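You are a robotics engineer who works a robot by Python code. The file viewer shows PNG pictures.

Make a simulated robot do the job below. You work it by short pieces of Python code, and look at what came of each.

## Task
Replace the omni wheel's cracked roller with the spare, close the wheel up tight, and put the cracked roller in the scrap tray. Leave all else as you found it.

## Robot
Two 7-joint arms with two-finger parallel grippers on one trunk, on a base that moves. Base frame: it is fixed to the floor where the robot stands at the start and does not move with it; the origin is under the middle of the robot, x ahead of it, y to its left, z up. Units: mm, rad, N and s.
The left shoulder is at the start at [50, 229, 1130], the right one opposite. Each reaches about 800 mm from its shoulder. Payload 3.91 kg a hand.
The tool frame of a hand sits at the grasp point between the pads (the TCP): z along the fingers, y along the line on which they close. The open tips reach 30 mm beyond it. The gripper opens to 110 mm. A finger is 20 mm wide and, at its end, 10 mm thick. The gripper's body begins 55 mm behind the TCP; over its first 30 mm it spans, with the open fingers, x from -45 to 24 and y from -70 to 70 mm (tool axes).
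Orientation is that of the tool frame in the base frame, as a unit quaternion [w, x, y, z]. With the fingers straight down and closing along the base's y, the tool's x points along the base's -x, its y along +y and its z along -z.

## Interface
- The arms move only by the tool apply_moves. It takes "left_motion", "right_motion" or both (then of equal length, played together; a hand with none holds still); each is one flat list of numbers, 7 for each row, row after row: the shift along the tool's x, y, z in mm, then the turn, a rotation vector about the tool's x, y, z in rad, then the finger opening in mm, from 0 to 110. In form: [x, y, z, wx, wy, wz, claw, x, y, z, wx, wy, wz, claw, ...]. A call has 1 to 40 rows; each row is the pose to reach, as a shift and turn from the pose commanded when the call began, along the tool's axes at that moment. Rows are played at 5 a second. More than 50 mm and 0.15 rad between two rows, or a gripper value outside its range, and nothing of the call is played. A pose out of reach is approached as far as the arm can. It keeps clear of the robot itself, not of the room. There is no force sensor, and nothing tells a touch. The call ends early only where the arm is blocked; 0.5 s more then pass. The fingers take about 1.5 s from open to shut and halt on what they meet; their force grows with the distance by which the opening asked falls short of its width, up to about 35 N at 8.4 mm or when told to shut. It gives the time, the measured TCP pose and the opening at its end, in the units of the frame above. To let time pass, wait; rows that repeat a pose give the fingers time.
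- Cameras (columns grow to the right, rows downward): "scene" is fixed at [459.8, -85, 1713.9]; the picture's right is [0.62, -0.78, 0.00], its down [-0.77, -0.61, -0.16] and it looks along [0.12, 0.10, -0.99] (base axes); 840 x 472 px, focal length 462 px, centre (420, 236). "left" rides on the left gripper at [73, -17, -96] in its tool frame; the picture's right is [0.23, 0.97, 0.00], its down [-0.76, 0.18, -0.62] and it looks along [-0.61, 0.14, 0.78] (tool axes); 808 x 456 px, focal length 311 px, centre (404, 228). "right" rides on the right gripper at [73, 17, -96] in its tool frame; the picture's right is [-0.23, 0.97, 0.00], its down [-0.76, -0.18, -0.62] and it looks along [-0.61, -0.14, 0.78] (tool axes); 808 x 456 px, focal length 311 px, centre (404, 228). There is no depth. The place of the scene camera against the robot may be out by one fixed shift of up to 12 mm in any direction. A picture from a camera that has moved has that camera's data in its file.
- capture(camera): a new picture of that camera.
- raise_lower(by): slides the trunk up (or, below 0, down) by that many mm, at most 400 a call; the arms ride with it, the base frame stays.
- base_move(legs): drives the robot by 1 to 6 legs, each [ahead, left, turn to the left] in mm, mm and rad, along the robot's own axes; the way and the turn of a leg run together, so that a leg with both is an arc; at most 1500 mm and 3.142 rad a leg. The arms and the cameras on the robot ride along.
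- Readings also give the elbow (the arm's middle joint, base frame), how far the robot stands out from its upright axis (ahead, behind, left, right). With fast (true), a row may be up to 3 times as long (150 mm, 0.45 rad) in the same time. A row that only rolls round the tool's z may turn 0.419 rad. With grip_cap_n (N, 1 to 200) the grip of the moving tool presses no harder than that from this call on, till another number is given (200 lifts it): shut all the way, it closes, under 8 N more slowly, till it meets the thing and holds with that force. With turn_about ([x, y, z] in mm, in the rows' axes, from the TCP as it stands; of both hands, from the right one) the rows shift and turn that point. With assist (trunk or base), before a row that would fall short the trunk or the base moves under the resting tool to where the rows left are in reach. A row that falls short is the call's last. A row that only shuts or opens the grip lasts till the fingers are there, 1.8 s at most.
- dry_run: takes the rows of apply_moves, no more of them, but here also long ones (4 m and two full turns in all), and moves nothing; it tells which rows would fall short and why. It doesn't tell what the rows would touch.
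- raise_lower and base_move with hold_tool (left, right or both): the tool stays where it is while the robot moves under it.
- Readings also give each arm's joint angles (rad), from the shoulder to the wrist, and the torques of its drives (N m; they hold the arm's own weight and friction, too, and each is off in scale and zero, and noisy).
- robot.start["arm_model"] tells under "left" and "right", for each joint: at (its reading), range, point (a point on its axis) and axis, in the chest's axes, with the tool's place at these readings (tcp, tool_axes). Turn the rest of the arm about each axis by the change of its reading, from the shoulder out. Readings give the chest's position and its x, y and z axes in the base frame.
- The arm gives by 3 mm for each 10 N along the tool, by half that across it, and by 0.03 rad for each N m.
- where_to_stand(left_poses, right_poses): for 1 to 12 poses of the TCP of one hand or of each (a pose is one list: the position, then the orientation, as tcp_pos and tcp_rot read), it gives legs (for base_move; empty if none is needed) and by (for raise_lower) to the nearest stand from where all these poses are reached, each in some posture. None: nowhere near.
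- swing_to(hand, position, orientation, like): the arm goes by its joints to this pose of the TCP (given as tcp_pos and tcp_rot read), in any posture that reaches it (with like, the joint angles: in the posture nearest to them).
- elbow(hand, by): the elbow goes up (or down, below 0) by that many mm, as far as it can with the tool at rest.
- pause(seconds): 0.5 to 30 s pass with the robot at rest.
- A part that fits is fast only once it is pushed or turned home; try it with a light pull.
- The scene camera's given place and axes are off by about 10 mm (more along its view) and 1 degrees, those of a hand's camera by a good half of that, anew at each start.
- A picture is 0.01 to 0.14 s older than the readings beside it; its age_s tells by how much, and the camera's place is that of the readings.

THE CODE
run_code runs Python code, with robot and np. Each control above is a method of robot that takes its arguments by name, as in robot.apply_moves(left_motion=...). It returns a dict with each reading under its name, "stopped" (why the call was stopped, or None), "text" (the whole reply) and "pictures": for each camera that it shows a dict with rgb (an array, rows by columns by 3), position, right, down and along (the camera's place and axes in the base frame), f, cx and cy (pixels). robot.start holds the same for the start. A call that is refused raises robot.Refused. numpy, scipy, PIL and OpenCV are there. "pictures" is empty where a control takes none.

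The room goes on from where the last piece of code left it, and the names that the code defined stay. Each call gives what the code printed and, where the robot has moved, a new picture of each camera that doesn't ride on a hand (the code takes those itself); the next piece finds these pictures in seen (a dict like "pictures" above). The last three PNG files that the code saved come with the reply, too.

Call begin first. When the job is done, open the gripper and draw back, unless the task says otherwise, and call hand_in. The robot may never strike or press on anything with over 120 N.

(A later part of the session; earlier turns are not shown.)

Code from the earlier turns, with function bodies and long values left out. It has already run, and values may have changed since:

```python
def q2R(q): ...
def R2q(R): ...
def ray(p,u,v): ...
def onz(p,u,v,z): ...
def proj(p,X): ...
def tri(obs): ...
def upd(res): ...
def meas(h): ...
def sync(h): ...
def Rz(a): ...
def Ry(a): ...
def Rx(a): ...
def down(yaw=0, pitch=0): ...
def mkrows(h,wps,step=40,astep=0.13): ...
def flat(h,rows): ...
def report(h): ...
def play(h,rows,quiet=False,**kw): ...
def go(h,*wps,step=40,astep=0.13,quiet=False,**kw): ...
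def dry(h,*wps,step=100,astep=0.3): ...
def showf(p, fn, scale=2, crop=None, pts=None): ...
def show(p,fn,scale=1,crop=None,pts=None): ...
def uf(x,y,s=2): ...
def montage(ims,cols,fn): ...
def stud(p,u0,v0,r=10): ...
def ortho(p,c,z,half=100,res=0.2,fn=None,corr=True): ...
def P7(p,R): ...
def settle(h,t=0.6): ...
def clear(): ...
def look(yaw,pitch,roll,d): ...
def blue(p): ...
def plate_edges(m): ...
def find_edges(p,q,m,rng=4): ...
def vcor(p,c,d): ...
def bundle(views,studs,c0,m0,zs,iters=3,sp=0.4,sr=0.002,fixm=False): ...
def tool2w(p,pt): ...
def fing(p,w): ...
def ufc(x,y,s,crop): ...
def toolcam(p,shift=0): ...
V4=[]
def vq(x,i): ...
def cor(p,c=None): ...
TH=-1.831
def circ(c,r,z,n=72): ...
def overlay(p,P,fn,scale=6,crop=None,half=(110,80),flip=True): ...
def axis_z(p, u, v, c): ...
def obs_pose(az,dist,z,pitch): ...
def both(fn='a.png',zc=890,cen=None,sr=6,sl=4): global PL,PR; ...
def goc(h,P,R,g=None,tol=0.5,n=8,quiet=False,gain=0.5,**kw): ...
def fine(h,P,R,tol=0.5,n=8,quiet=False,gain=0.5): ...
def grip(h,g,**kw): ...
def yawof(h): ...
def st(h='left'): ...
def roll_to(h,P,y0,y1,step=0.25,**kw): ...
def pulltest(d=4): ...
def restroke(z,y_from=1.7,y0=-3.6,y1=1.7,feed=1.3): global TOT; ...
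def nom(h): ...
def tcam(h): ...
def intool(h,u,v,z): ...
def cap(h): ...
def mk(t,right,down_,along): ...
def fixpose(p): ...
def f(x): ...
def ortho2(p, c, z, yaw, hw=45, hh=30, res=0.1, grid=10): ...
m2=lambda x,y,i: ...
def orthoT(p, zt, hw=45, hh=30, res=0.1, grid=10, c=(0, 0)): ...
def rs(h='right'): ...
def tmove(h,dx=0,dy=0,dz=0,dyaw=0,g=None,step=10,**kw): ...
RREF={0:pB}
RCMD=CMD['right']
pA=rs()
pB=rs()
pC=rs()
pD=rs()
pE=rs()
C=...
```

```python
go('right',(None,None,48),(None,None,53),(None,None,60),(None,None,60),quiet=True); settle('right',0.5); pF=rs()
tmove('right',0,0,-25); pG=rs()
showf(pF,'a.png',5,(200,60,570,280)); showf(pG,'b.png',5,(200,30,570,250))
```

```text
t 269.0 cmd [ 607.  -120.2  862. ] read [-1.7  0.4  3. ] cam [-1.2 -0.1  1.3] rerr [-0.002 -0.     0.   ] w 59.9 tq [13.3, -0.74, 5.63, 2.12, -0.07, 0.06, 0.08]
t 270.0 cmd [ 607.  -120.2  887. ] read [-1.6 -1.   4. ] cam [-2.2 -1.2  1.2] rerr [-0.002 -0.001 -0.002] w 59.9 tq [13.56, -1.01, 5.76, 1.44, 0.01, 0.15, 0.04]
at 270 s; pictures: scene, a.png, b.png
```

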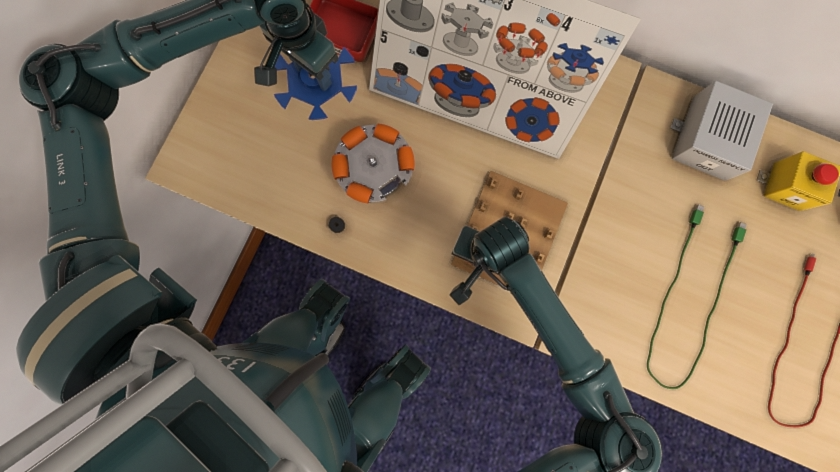

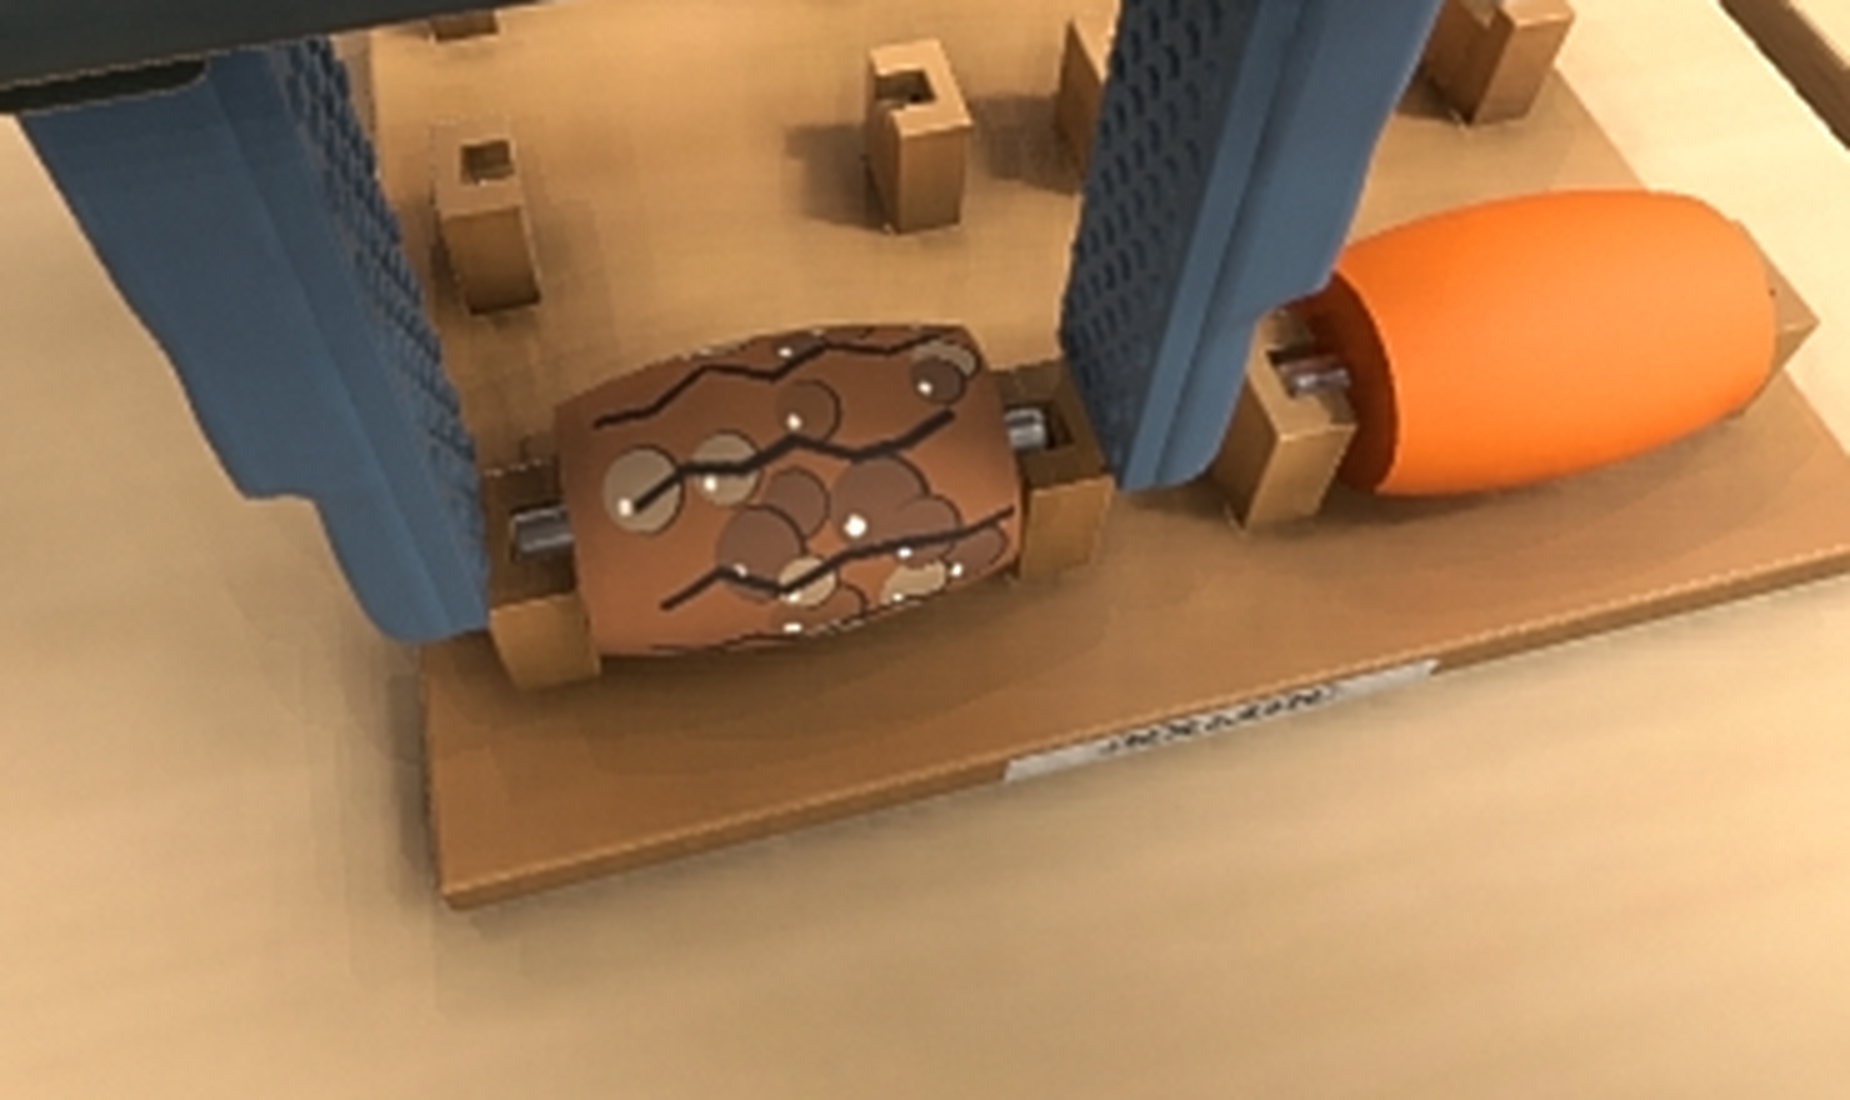

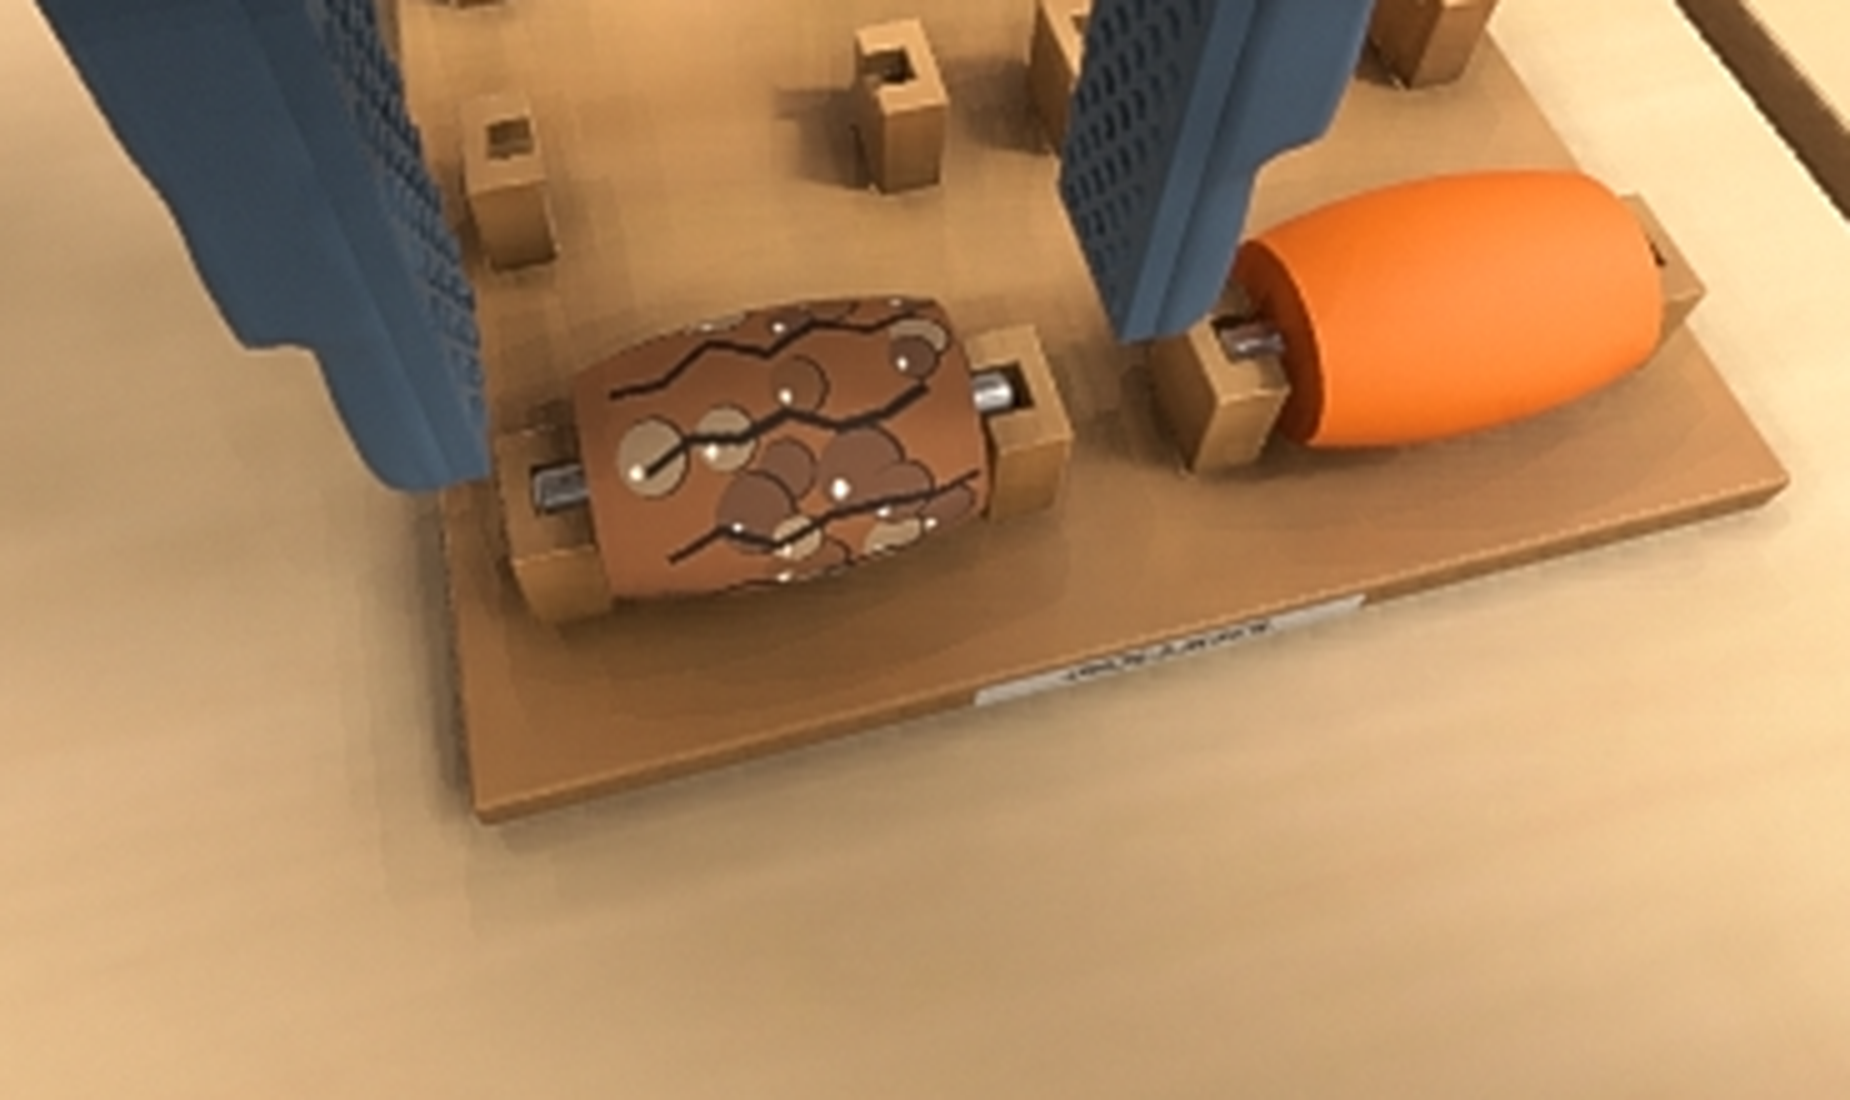

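```python
go('right',([607,-120.2,895],None,58),([628.5,-200.7,895],),([628.5,-200.7,880],),(None,),step=20,quiet=True); pA=rs()
montage([orthoT(pA,881-830.7),orthoT(pG,888.5-830.7)],2,'a.png')
```

```text
t 271.8 cmd [ 628.5 -200.7  880. ] read [-1.   0.9  2.4] cam [-1.7 -0.   0.9] rerr [-0.002  0.002  0.   ] w 58.1 tq [13.26, -0.23, 5.41, 1.78, -0.18, 0.1, 0.12]
at 272 s; pictures: scene, a.png
```

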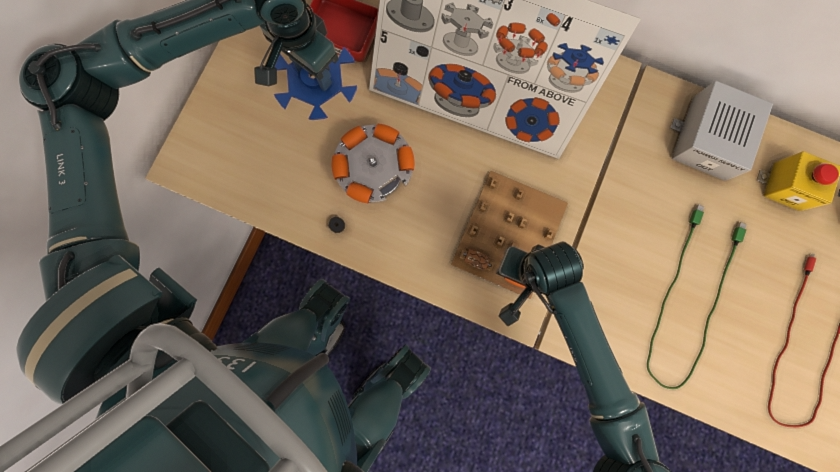

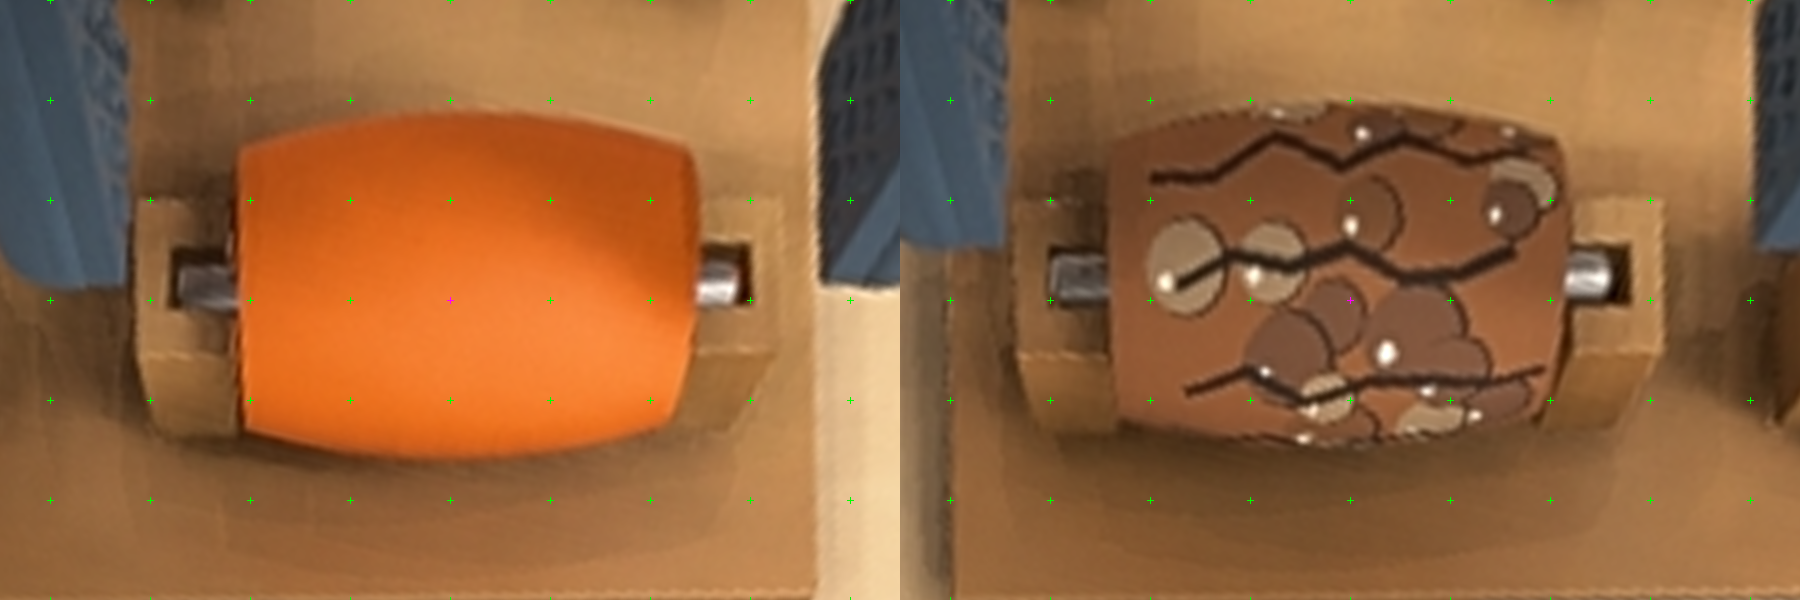

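```python
tmove('right',-1.2,-0.3,10); pA=rs()
tmove('right',0,0,8); pB=rs()
montage([orthoT(pA,871-830.7),orthoT(pB,863-830.7),orthoT(pB,29.3),orthoT(RREF[10],29.3)],2,'a.png')
```

```text
t 272.6 cmd [ 629.7 -200.7  870. ] read [ 0.2 -1.   1.7] cam [-0.8 -0.7  0.9] rerr [-0.004  0.002  0.   ] w 58.1 tq [12.66, -0.29, 5.56, 1.88, -0.1, -0.01, 0.06]
t 273.2 cmd [ 629.7 -200.7  862. ] read [-0.8 -0.7  2.5] cam [-0.5 -0.4 -0.5] rerr [-0.003  0.002 -0.001] w 58.1 tq [12.72, -0.51, 5.67, 1.6, -0.18, -0.02, 0.12]
at 273 s; pictures: scene, a.png
```

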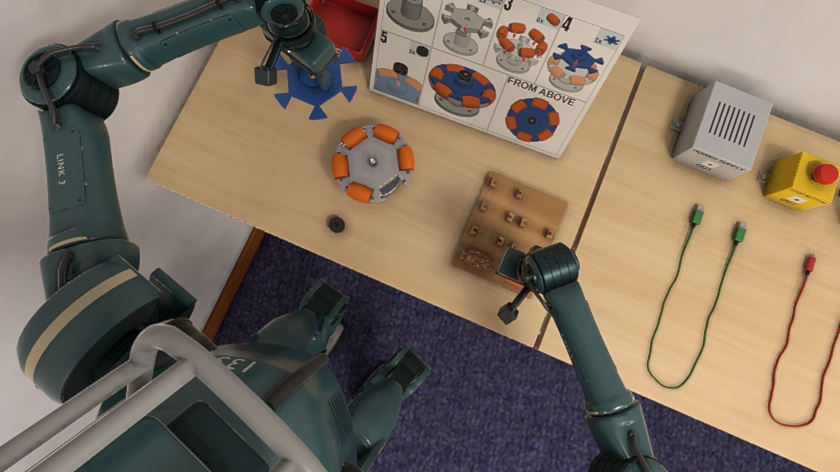

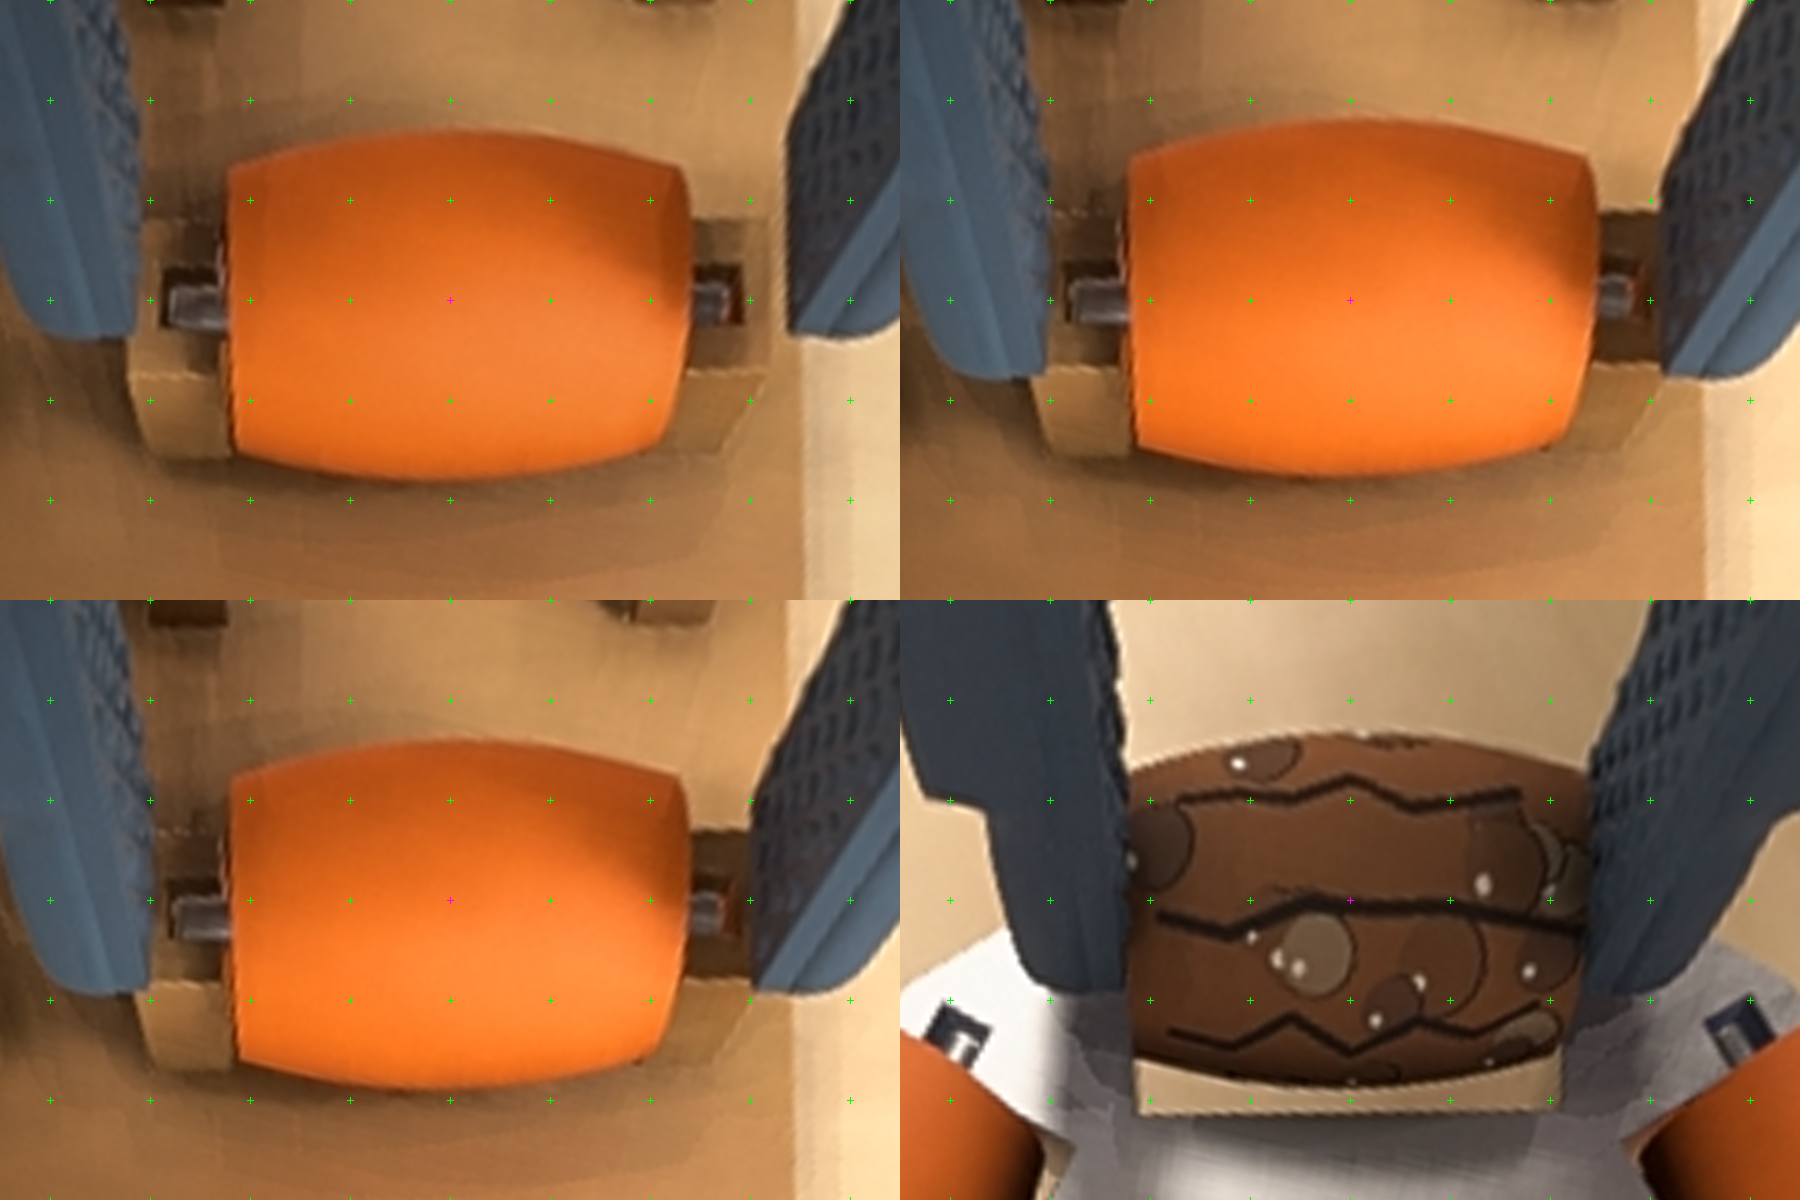

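```python
grip('right',0,grip_cap_n=20,quiet=True); settle('right',0.5); pA=rs()
tmove('right',0,0,-6); pB=rs()
tmove('right',0,0,-24); pC=rs()
montage([orthoT(p,29.3) for p in(pA,pB,pC,RREF[30])],2,'a.png')
```

```text
t 275.1 cmd [ 629.7 -200.7  862. ] read [-0.7 -0.4  2.3] cam [-0.3 -0.1 -0.7] rerr [-0.003  0.003 -0.   ] w 43.2 tq [13.19, 0.01, 5.61, 1.98, -0.1, 0.0, 0.1]
t 275.9 cmd [ 629.7 -200.7  868. ] read [-0.5  1.5  1.6] cam [-0.4  0.9 -0.1] rerr [-0.003  0.001 -0.   ] w 43.2 tq [12.74, 0.54, 5.96, 1.91, -0.12, 0.11, 0.15]
t 276.9 cmd [ 629.7 -200.7  892. ] read [-1.3  1.1  2.9] cam [-0.6 -1.4  0.5] rerr [-0.002  0.003 -0.002] w 43.2 tq [13.52, 0.22, 5.78, 1.69, -0.03, 0.11, 0.09]
at 277 s; pictures: scene, a.png
```

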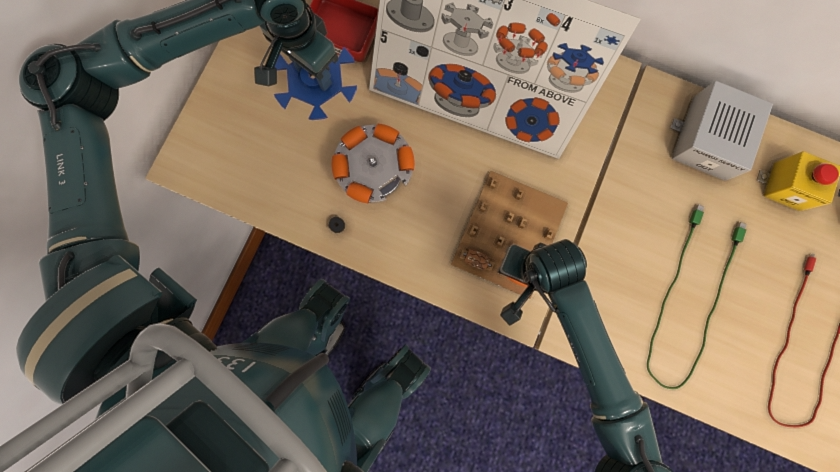

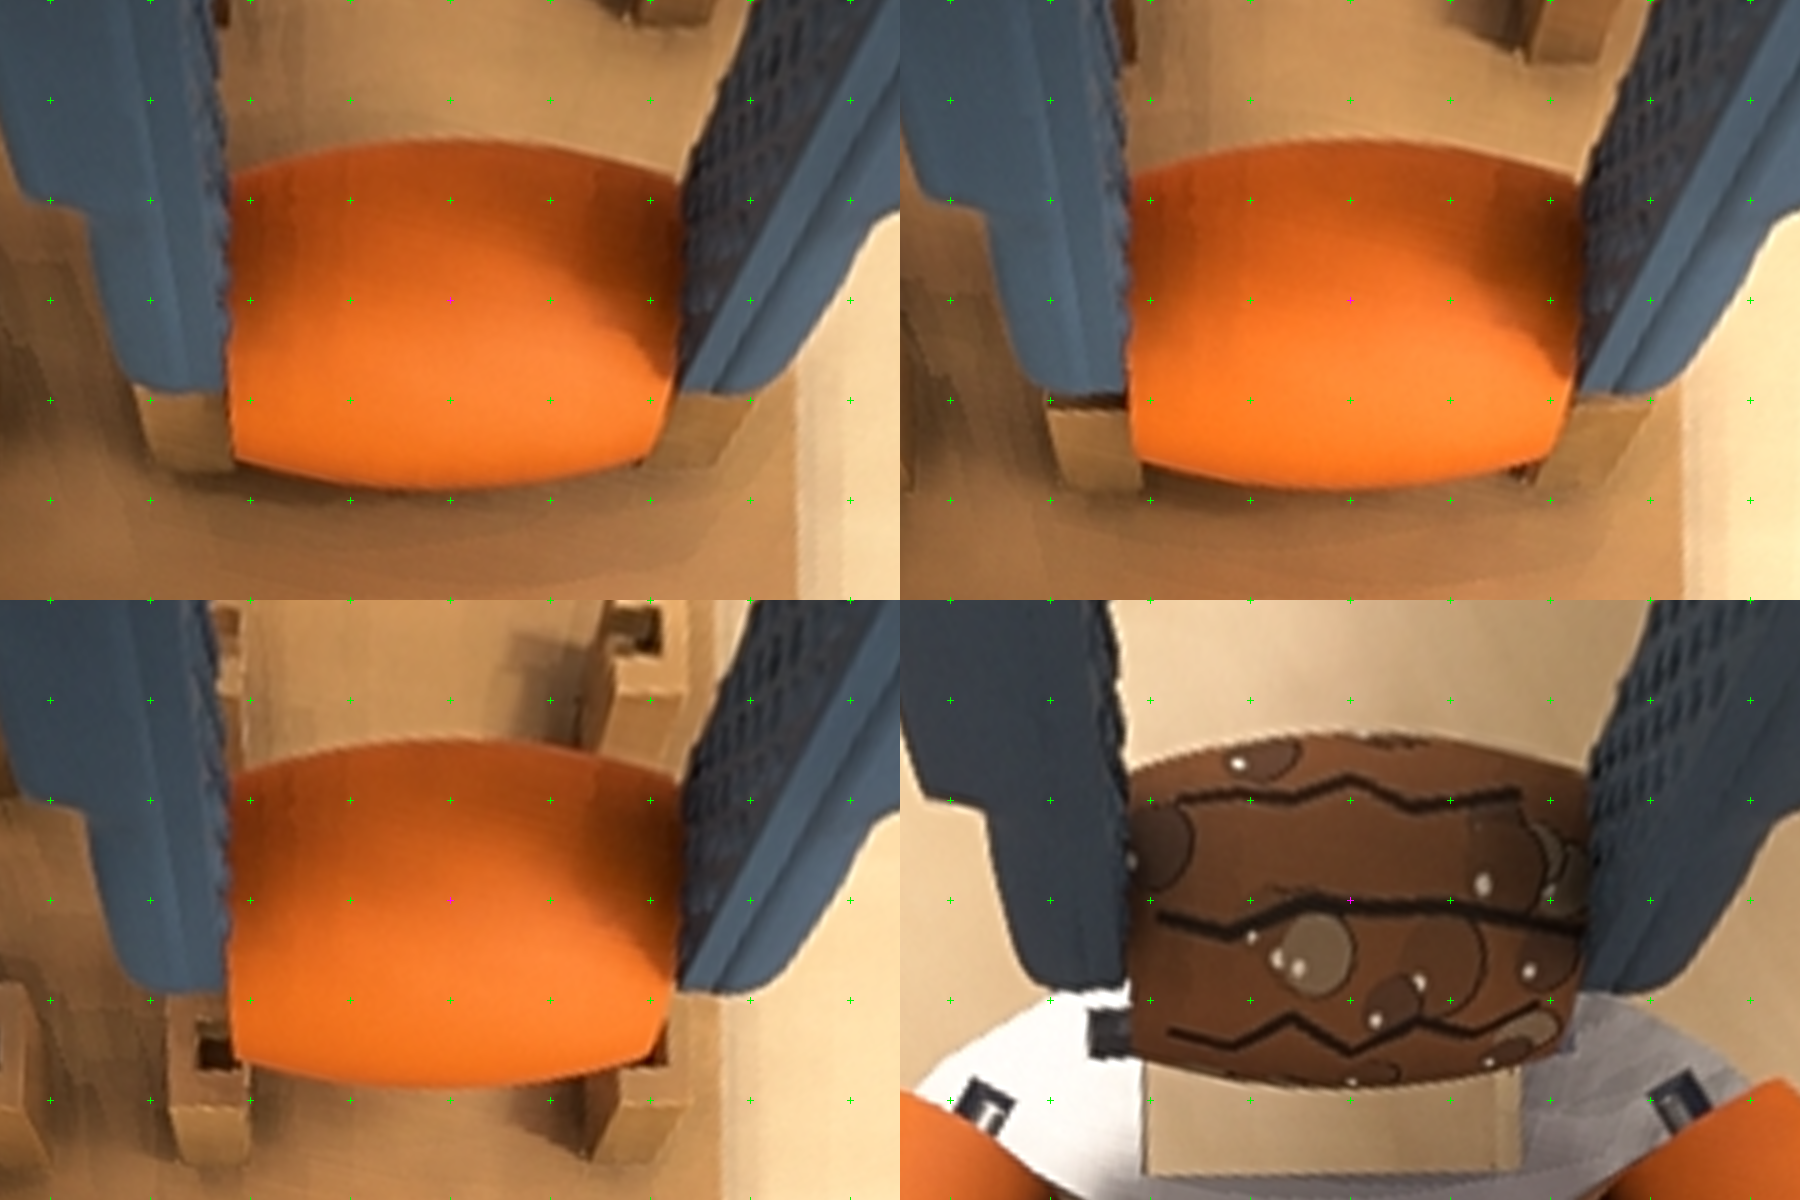

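```python
P0=RCMD[0].copy()
go('right',([629,-200,950],),([600,0,950],down(-0.8)),([P0[0],P0[1],950],down(TH)),astep=0.12,step=25)
go('right',(P0+[0,0,30],),(None,),step=15,quiet=True); pA=rs()
tmove('right',0,0,12); pB=rs()
montage([orthoT(pA,59.3),orthoT(RREF[30],59.3),orthoT(pB,47.3),orthoT(RREF[18],47.3)],2,'a.png')
```

```text
right t 281.8 pos [611.5  90.9 948.9] err [-0.3 -0.3 -1.1] rerr [ 0.     0.    -0.004] w 43.2 q [1.391, -0.141, -1.375, 1.218, -1.815, 1.712, 0.014]
t 282.6 cmd [611.8  91.2 920.5] read [0.8 1.  0.3] cam [-0.2 -1.5 -0.3] rerr [ 0.003 -0.    -0.005] w 43.2 tq [14.3, -2.92, 5.27, 1.89, -0.12, -0.01, 0.05]
t 283.5 cmd [611.8  91.2 908.5] read [ 0.1 -0.   0.7] cam [ 1.2 -1.  -0.2] rerr [ 0.002  0.    -0.004] w 43.2 tq [14.52, -2.82, 5.24, 2.46, -0.15, 0.0, 0.15]
at 283 s; pictures: scene, a.png
```

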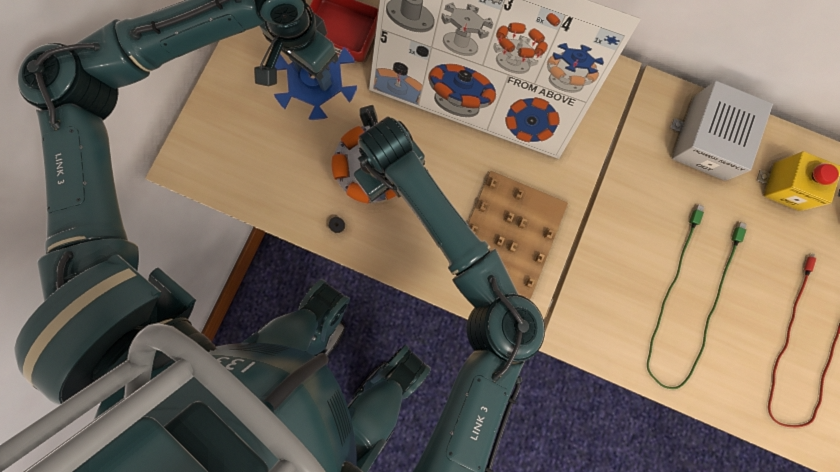

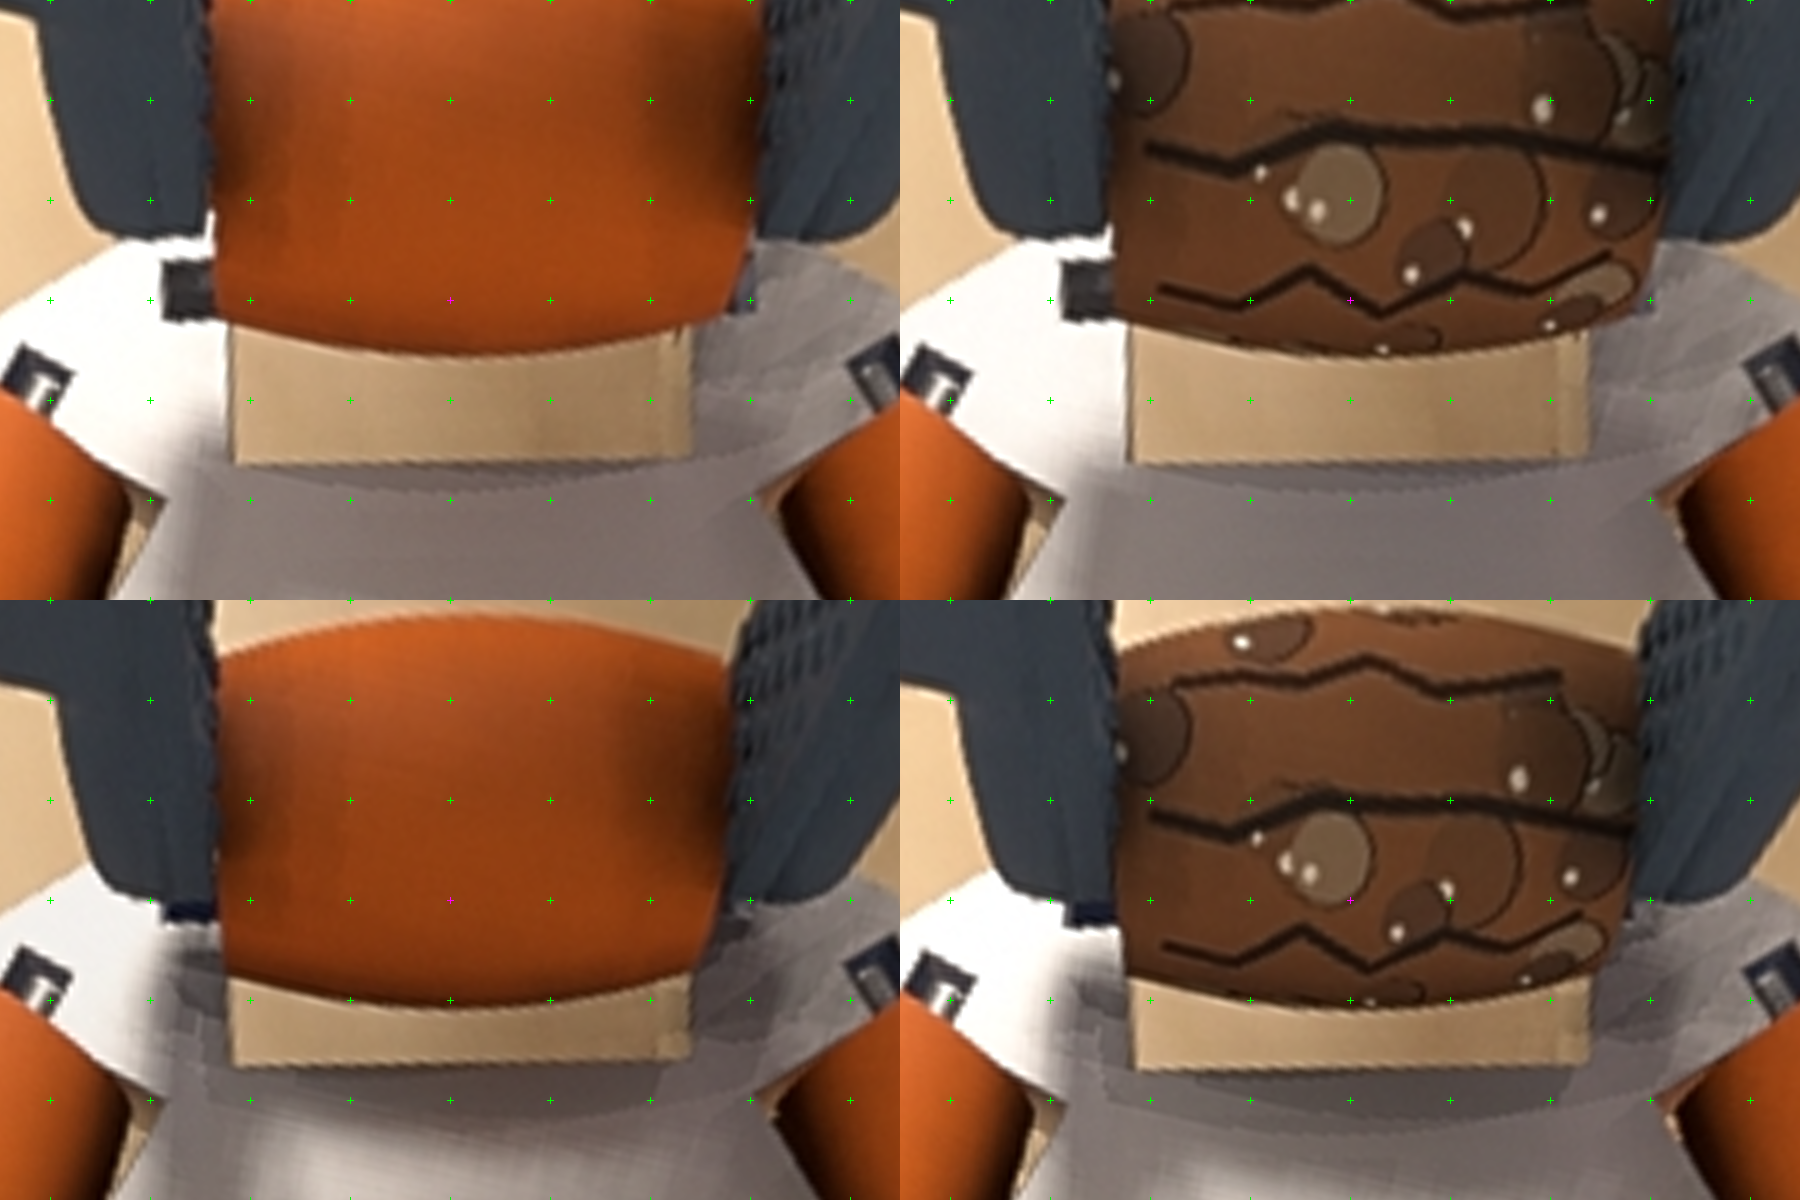

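```python
tmove('right',-0.5,-0.6,3,dyaw=0.011); 
tmove('right',0,0,5); pA=rs()
tmove('right',0,0,3); pB=rs()
montage([orthoT(pA,39.3),orthoT(RREF[10],39.3),orthoT(pB,36.3),orthoT(RREF[4],33.3)],2,'a.png')
```

```text
t 284.4 cmd [611.1  90.9 900.5] read [0.3 0.2 0.8] cam [-0.4 -0.2  0.5] rerr [ 0.003  0.001 -0.   ] w 43.2 tq [14.17, -3.01, 5.04, 2.24, -0.16, -0.02, 0.07]
t 284.9 cmd [611.1  90.9 897.5] read [-0.3 -0.1  2. ] cam [-1.2 -0.   2.3] rerr [ 0.005  0.    -0.002] w 43.2 tq [13.69, -1.44, 4.62, 1.94, -0.24, 0.22, 0.04]
at 285 s; pictures: scene, a.png
```

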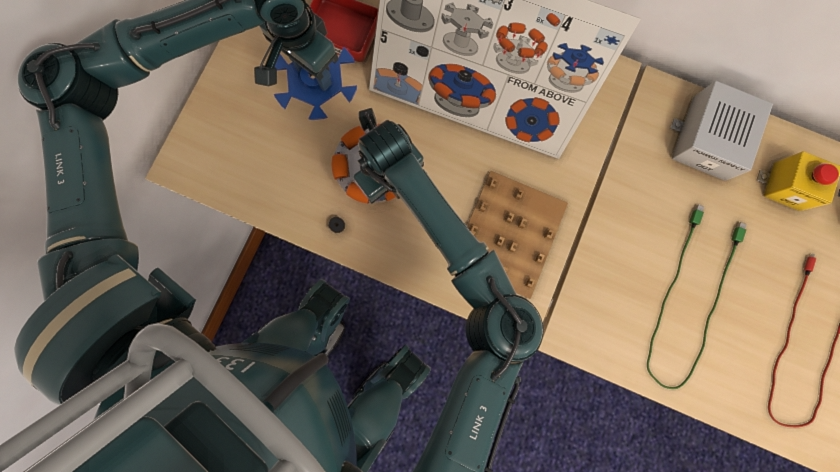

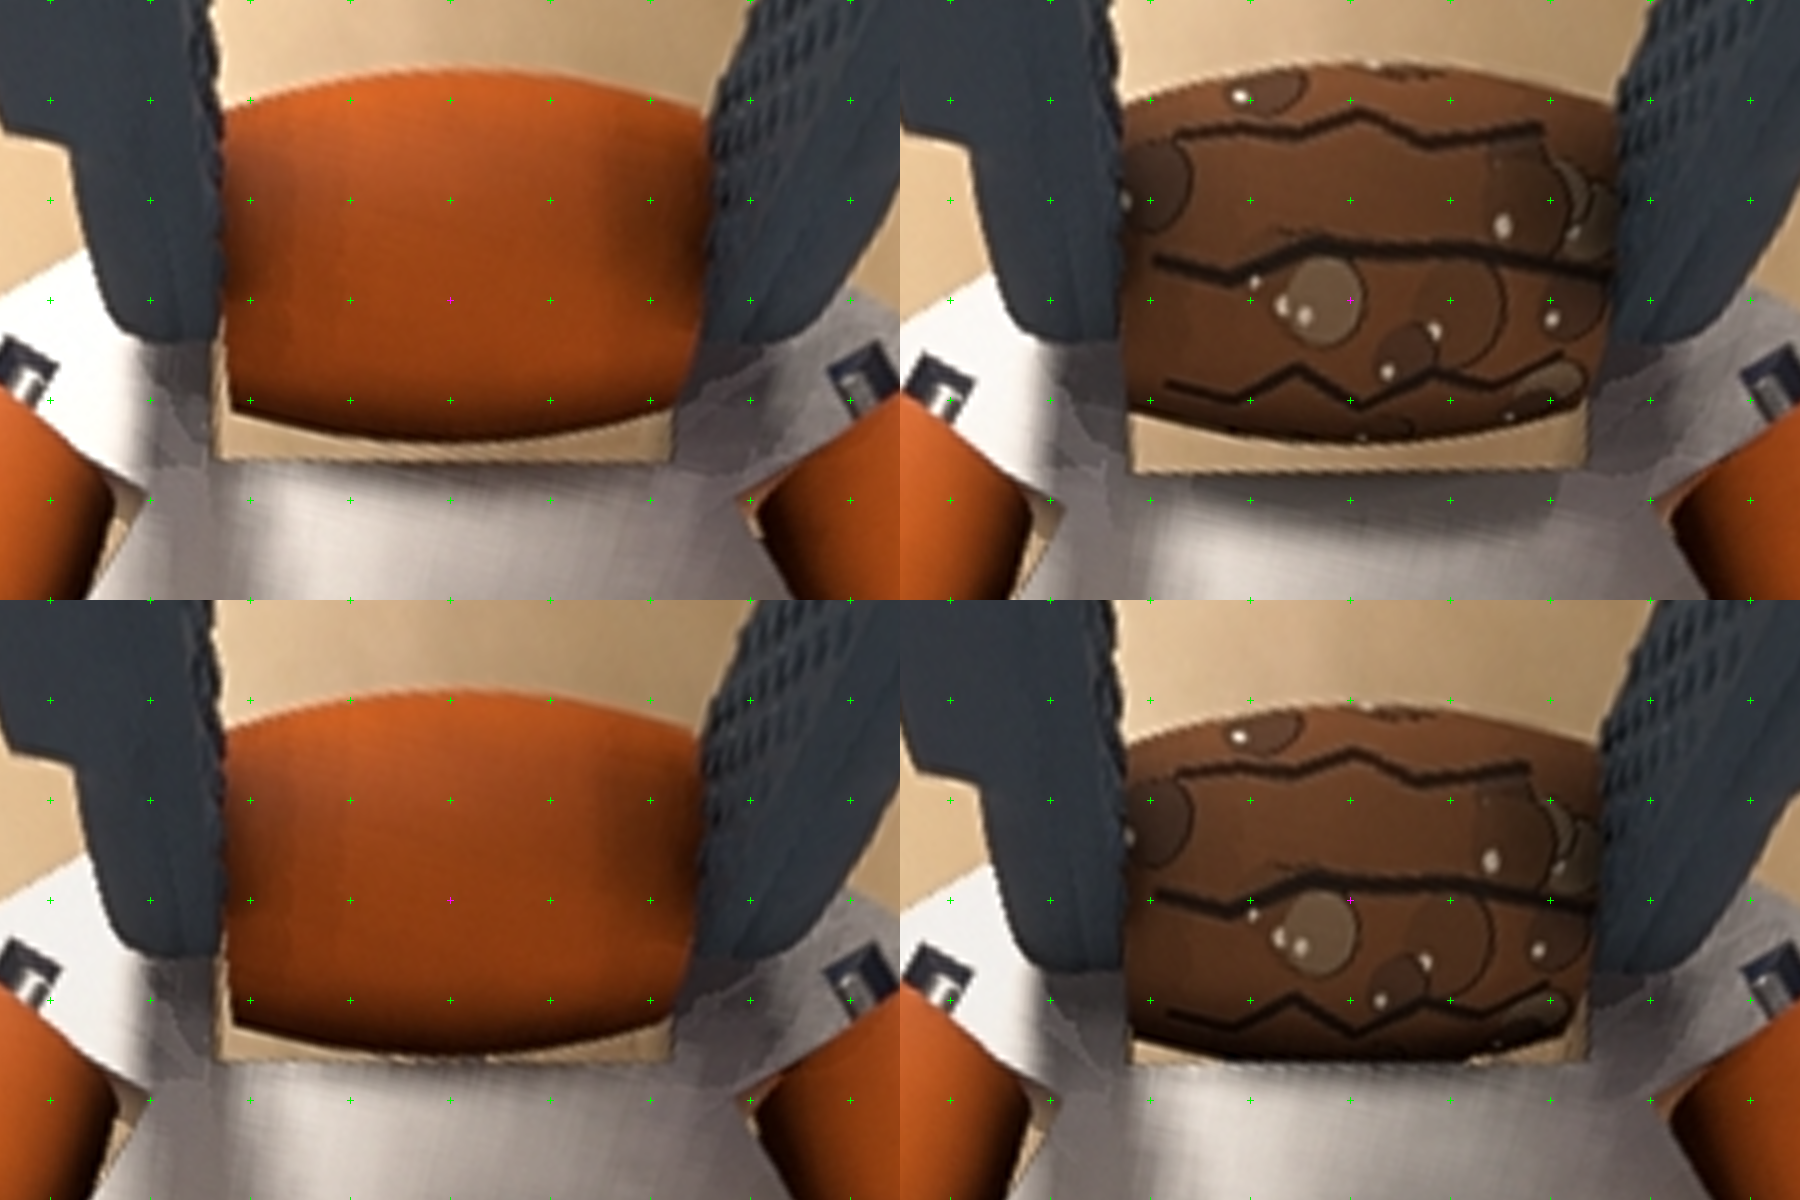

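```python
tmove('right',-0.6,0.6,-2); pA=rs()
tmove('right',0,0,2); pB=rs()
montage([orthoT(pA,38.3),orthoT(RREF[10],39.3),orthoT(pB,36.3),orthoT(RREF[4],33.3)],2,'a.png')
```

```text
t 285.4 cmd [611.5  90.1 899.5] read [-0.6  0.6  0.6] cam [ 0.   0.  -1.6] rerr [ 0.008 -0.    -0.001] w 43.2 tq [14.94, -1.21, 5.09, 2.34, -0.1, 0.72, 0.05]
t 285.9 cmd [611.5  90.1 897.5] read [-0.8  0.8  2.1] cam [ 0.1 -0.1 -0.2] rerr [ 0.009 -0.001 -0.001] w 43.2 tq [13.54, -1.45, 4.25, 1.57, -0.17, 0.78, 0.04]
at 286 s; pictures: scene, a.png
```

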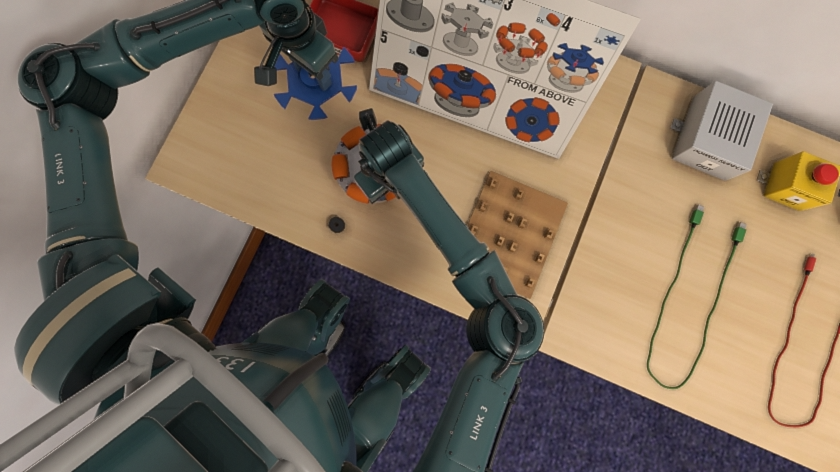

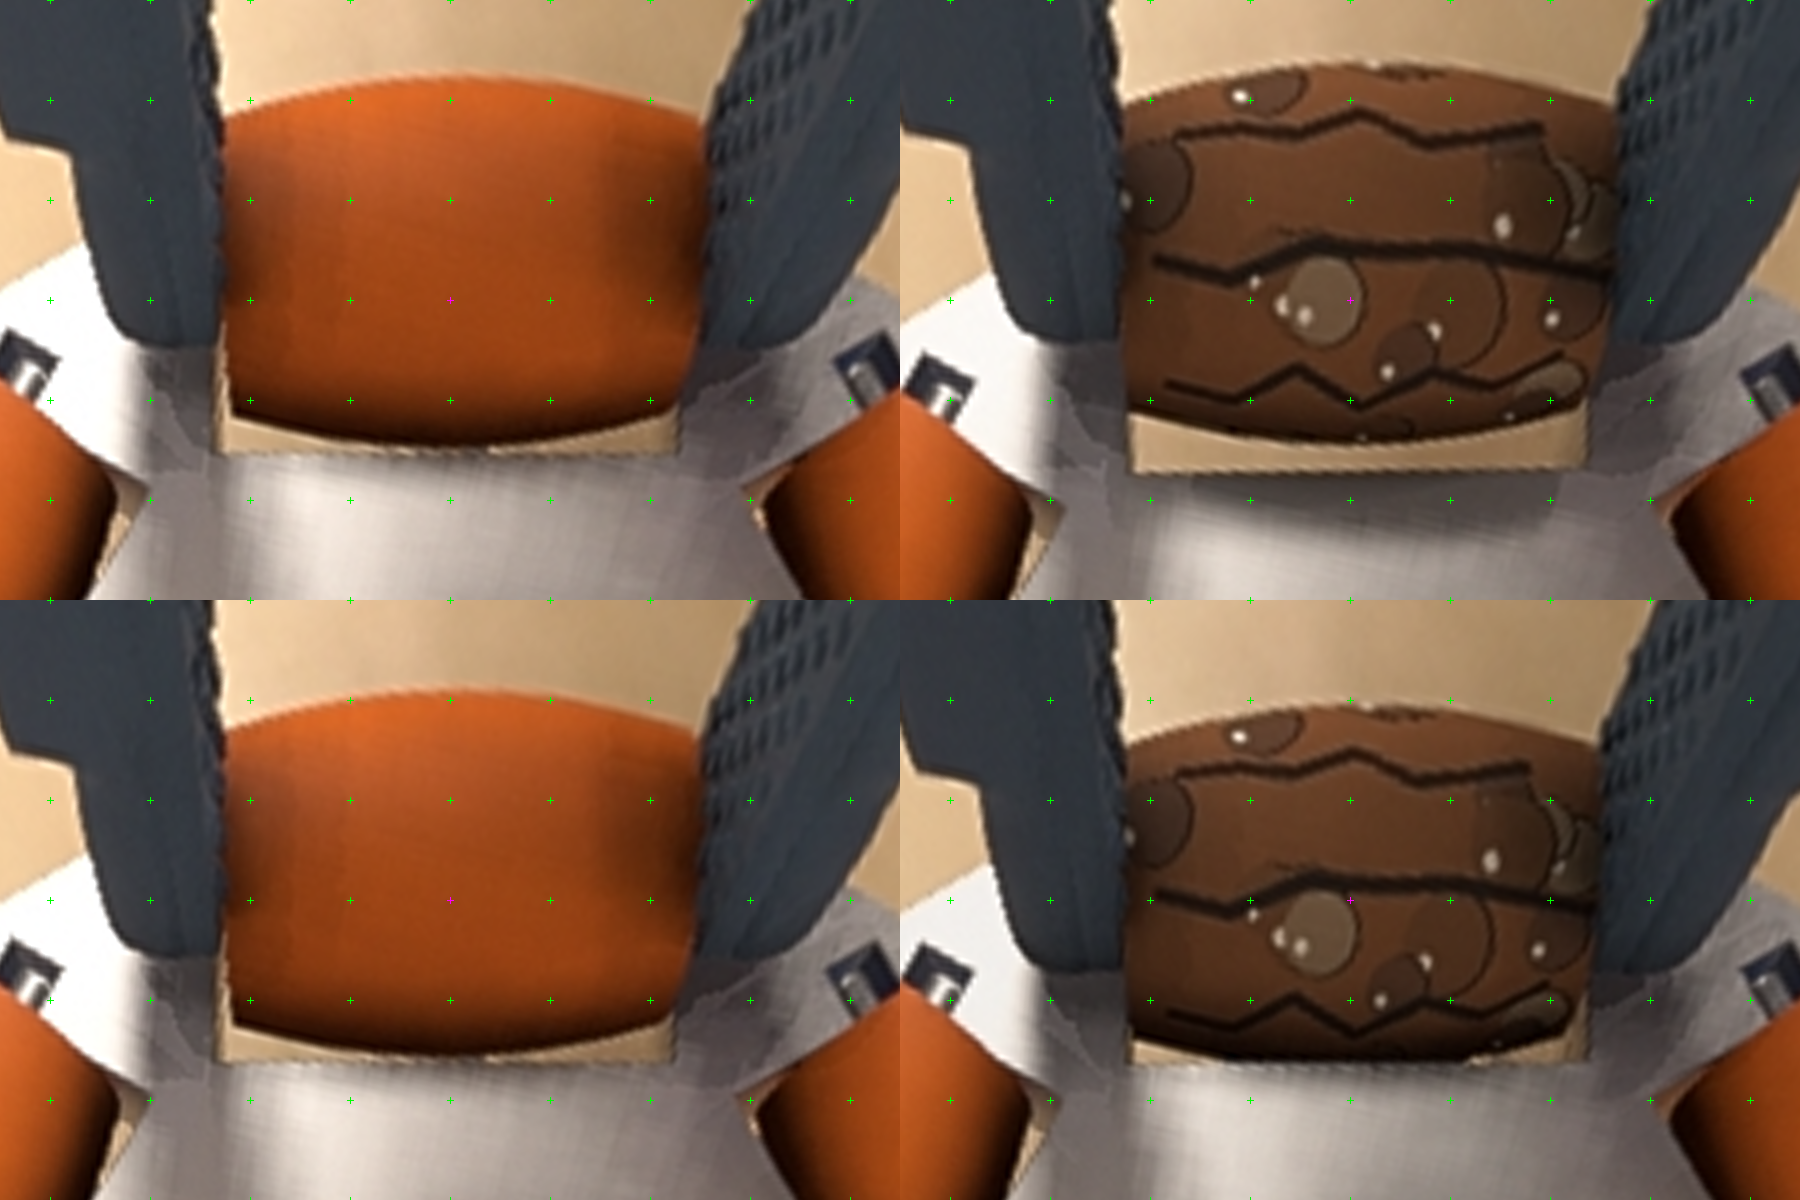

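```python
tmove('right',0,0,-6); pA=rs()
montage([orthoT(pA,42.3),orthoT(RREF[10],39.3)],2,'a.png')
```

```text
t 286.6 cmd [611.5  90.1 903.5] read [ 0.3 -1.2  1.1] cam [ 0.5 -2.  -0.3] rerr [ 0.001  0.    -0.002] w 43.2 tq [14.43, -2.98, 5.02, 1.96, -0.15, 0.02, 0.09]
at 287 s; pictures: scene, a.png
```

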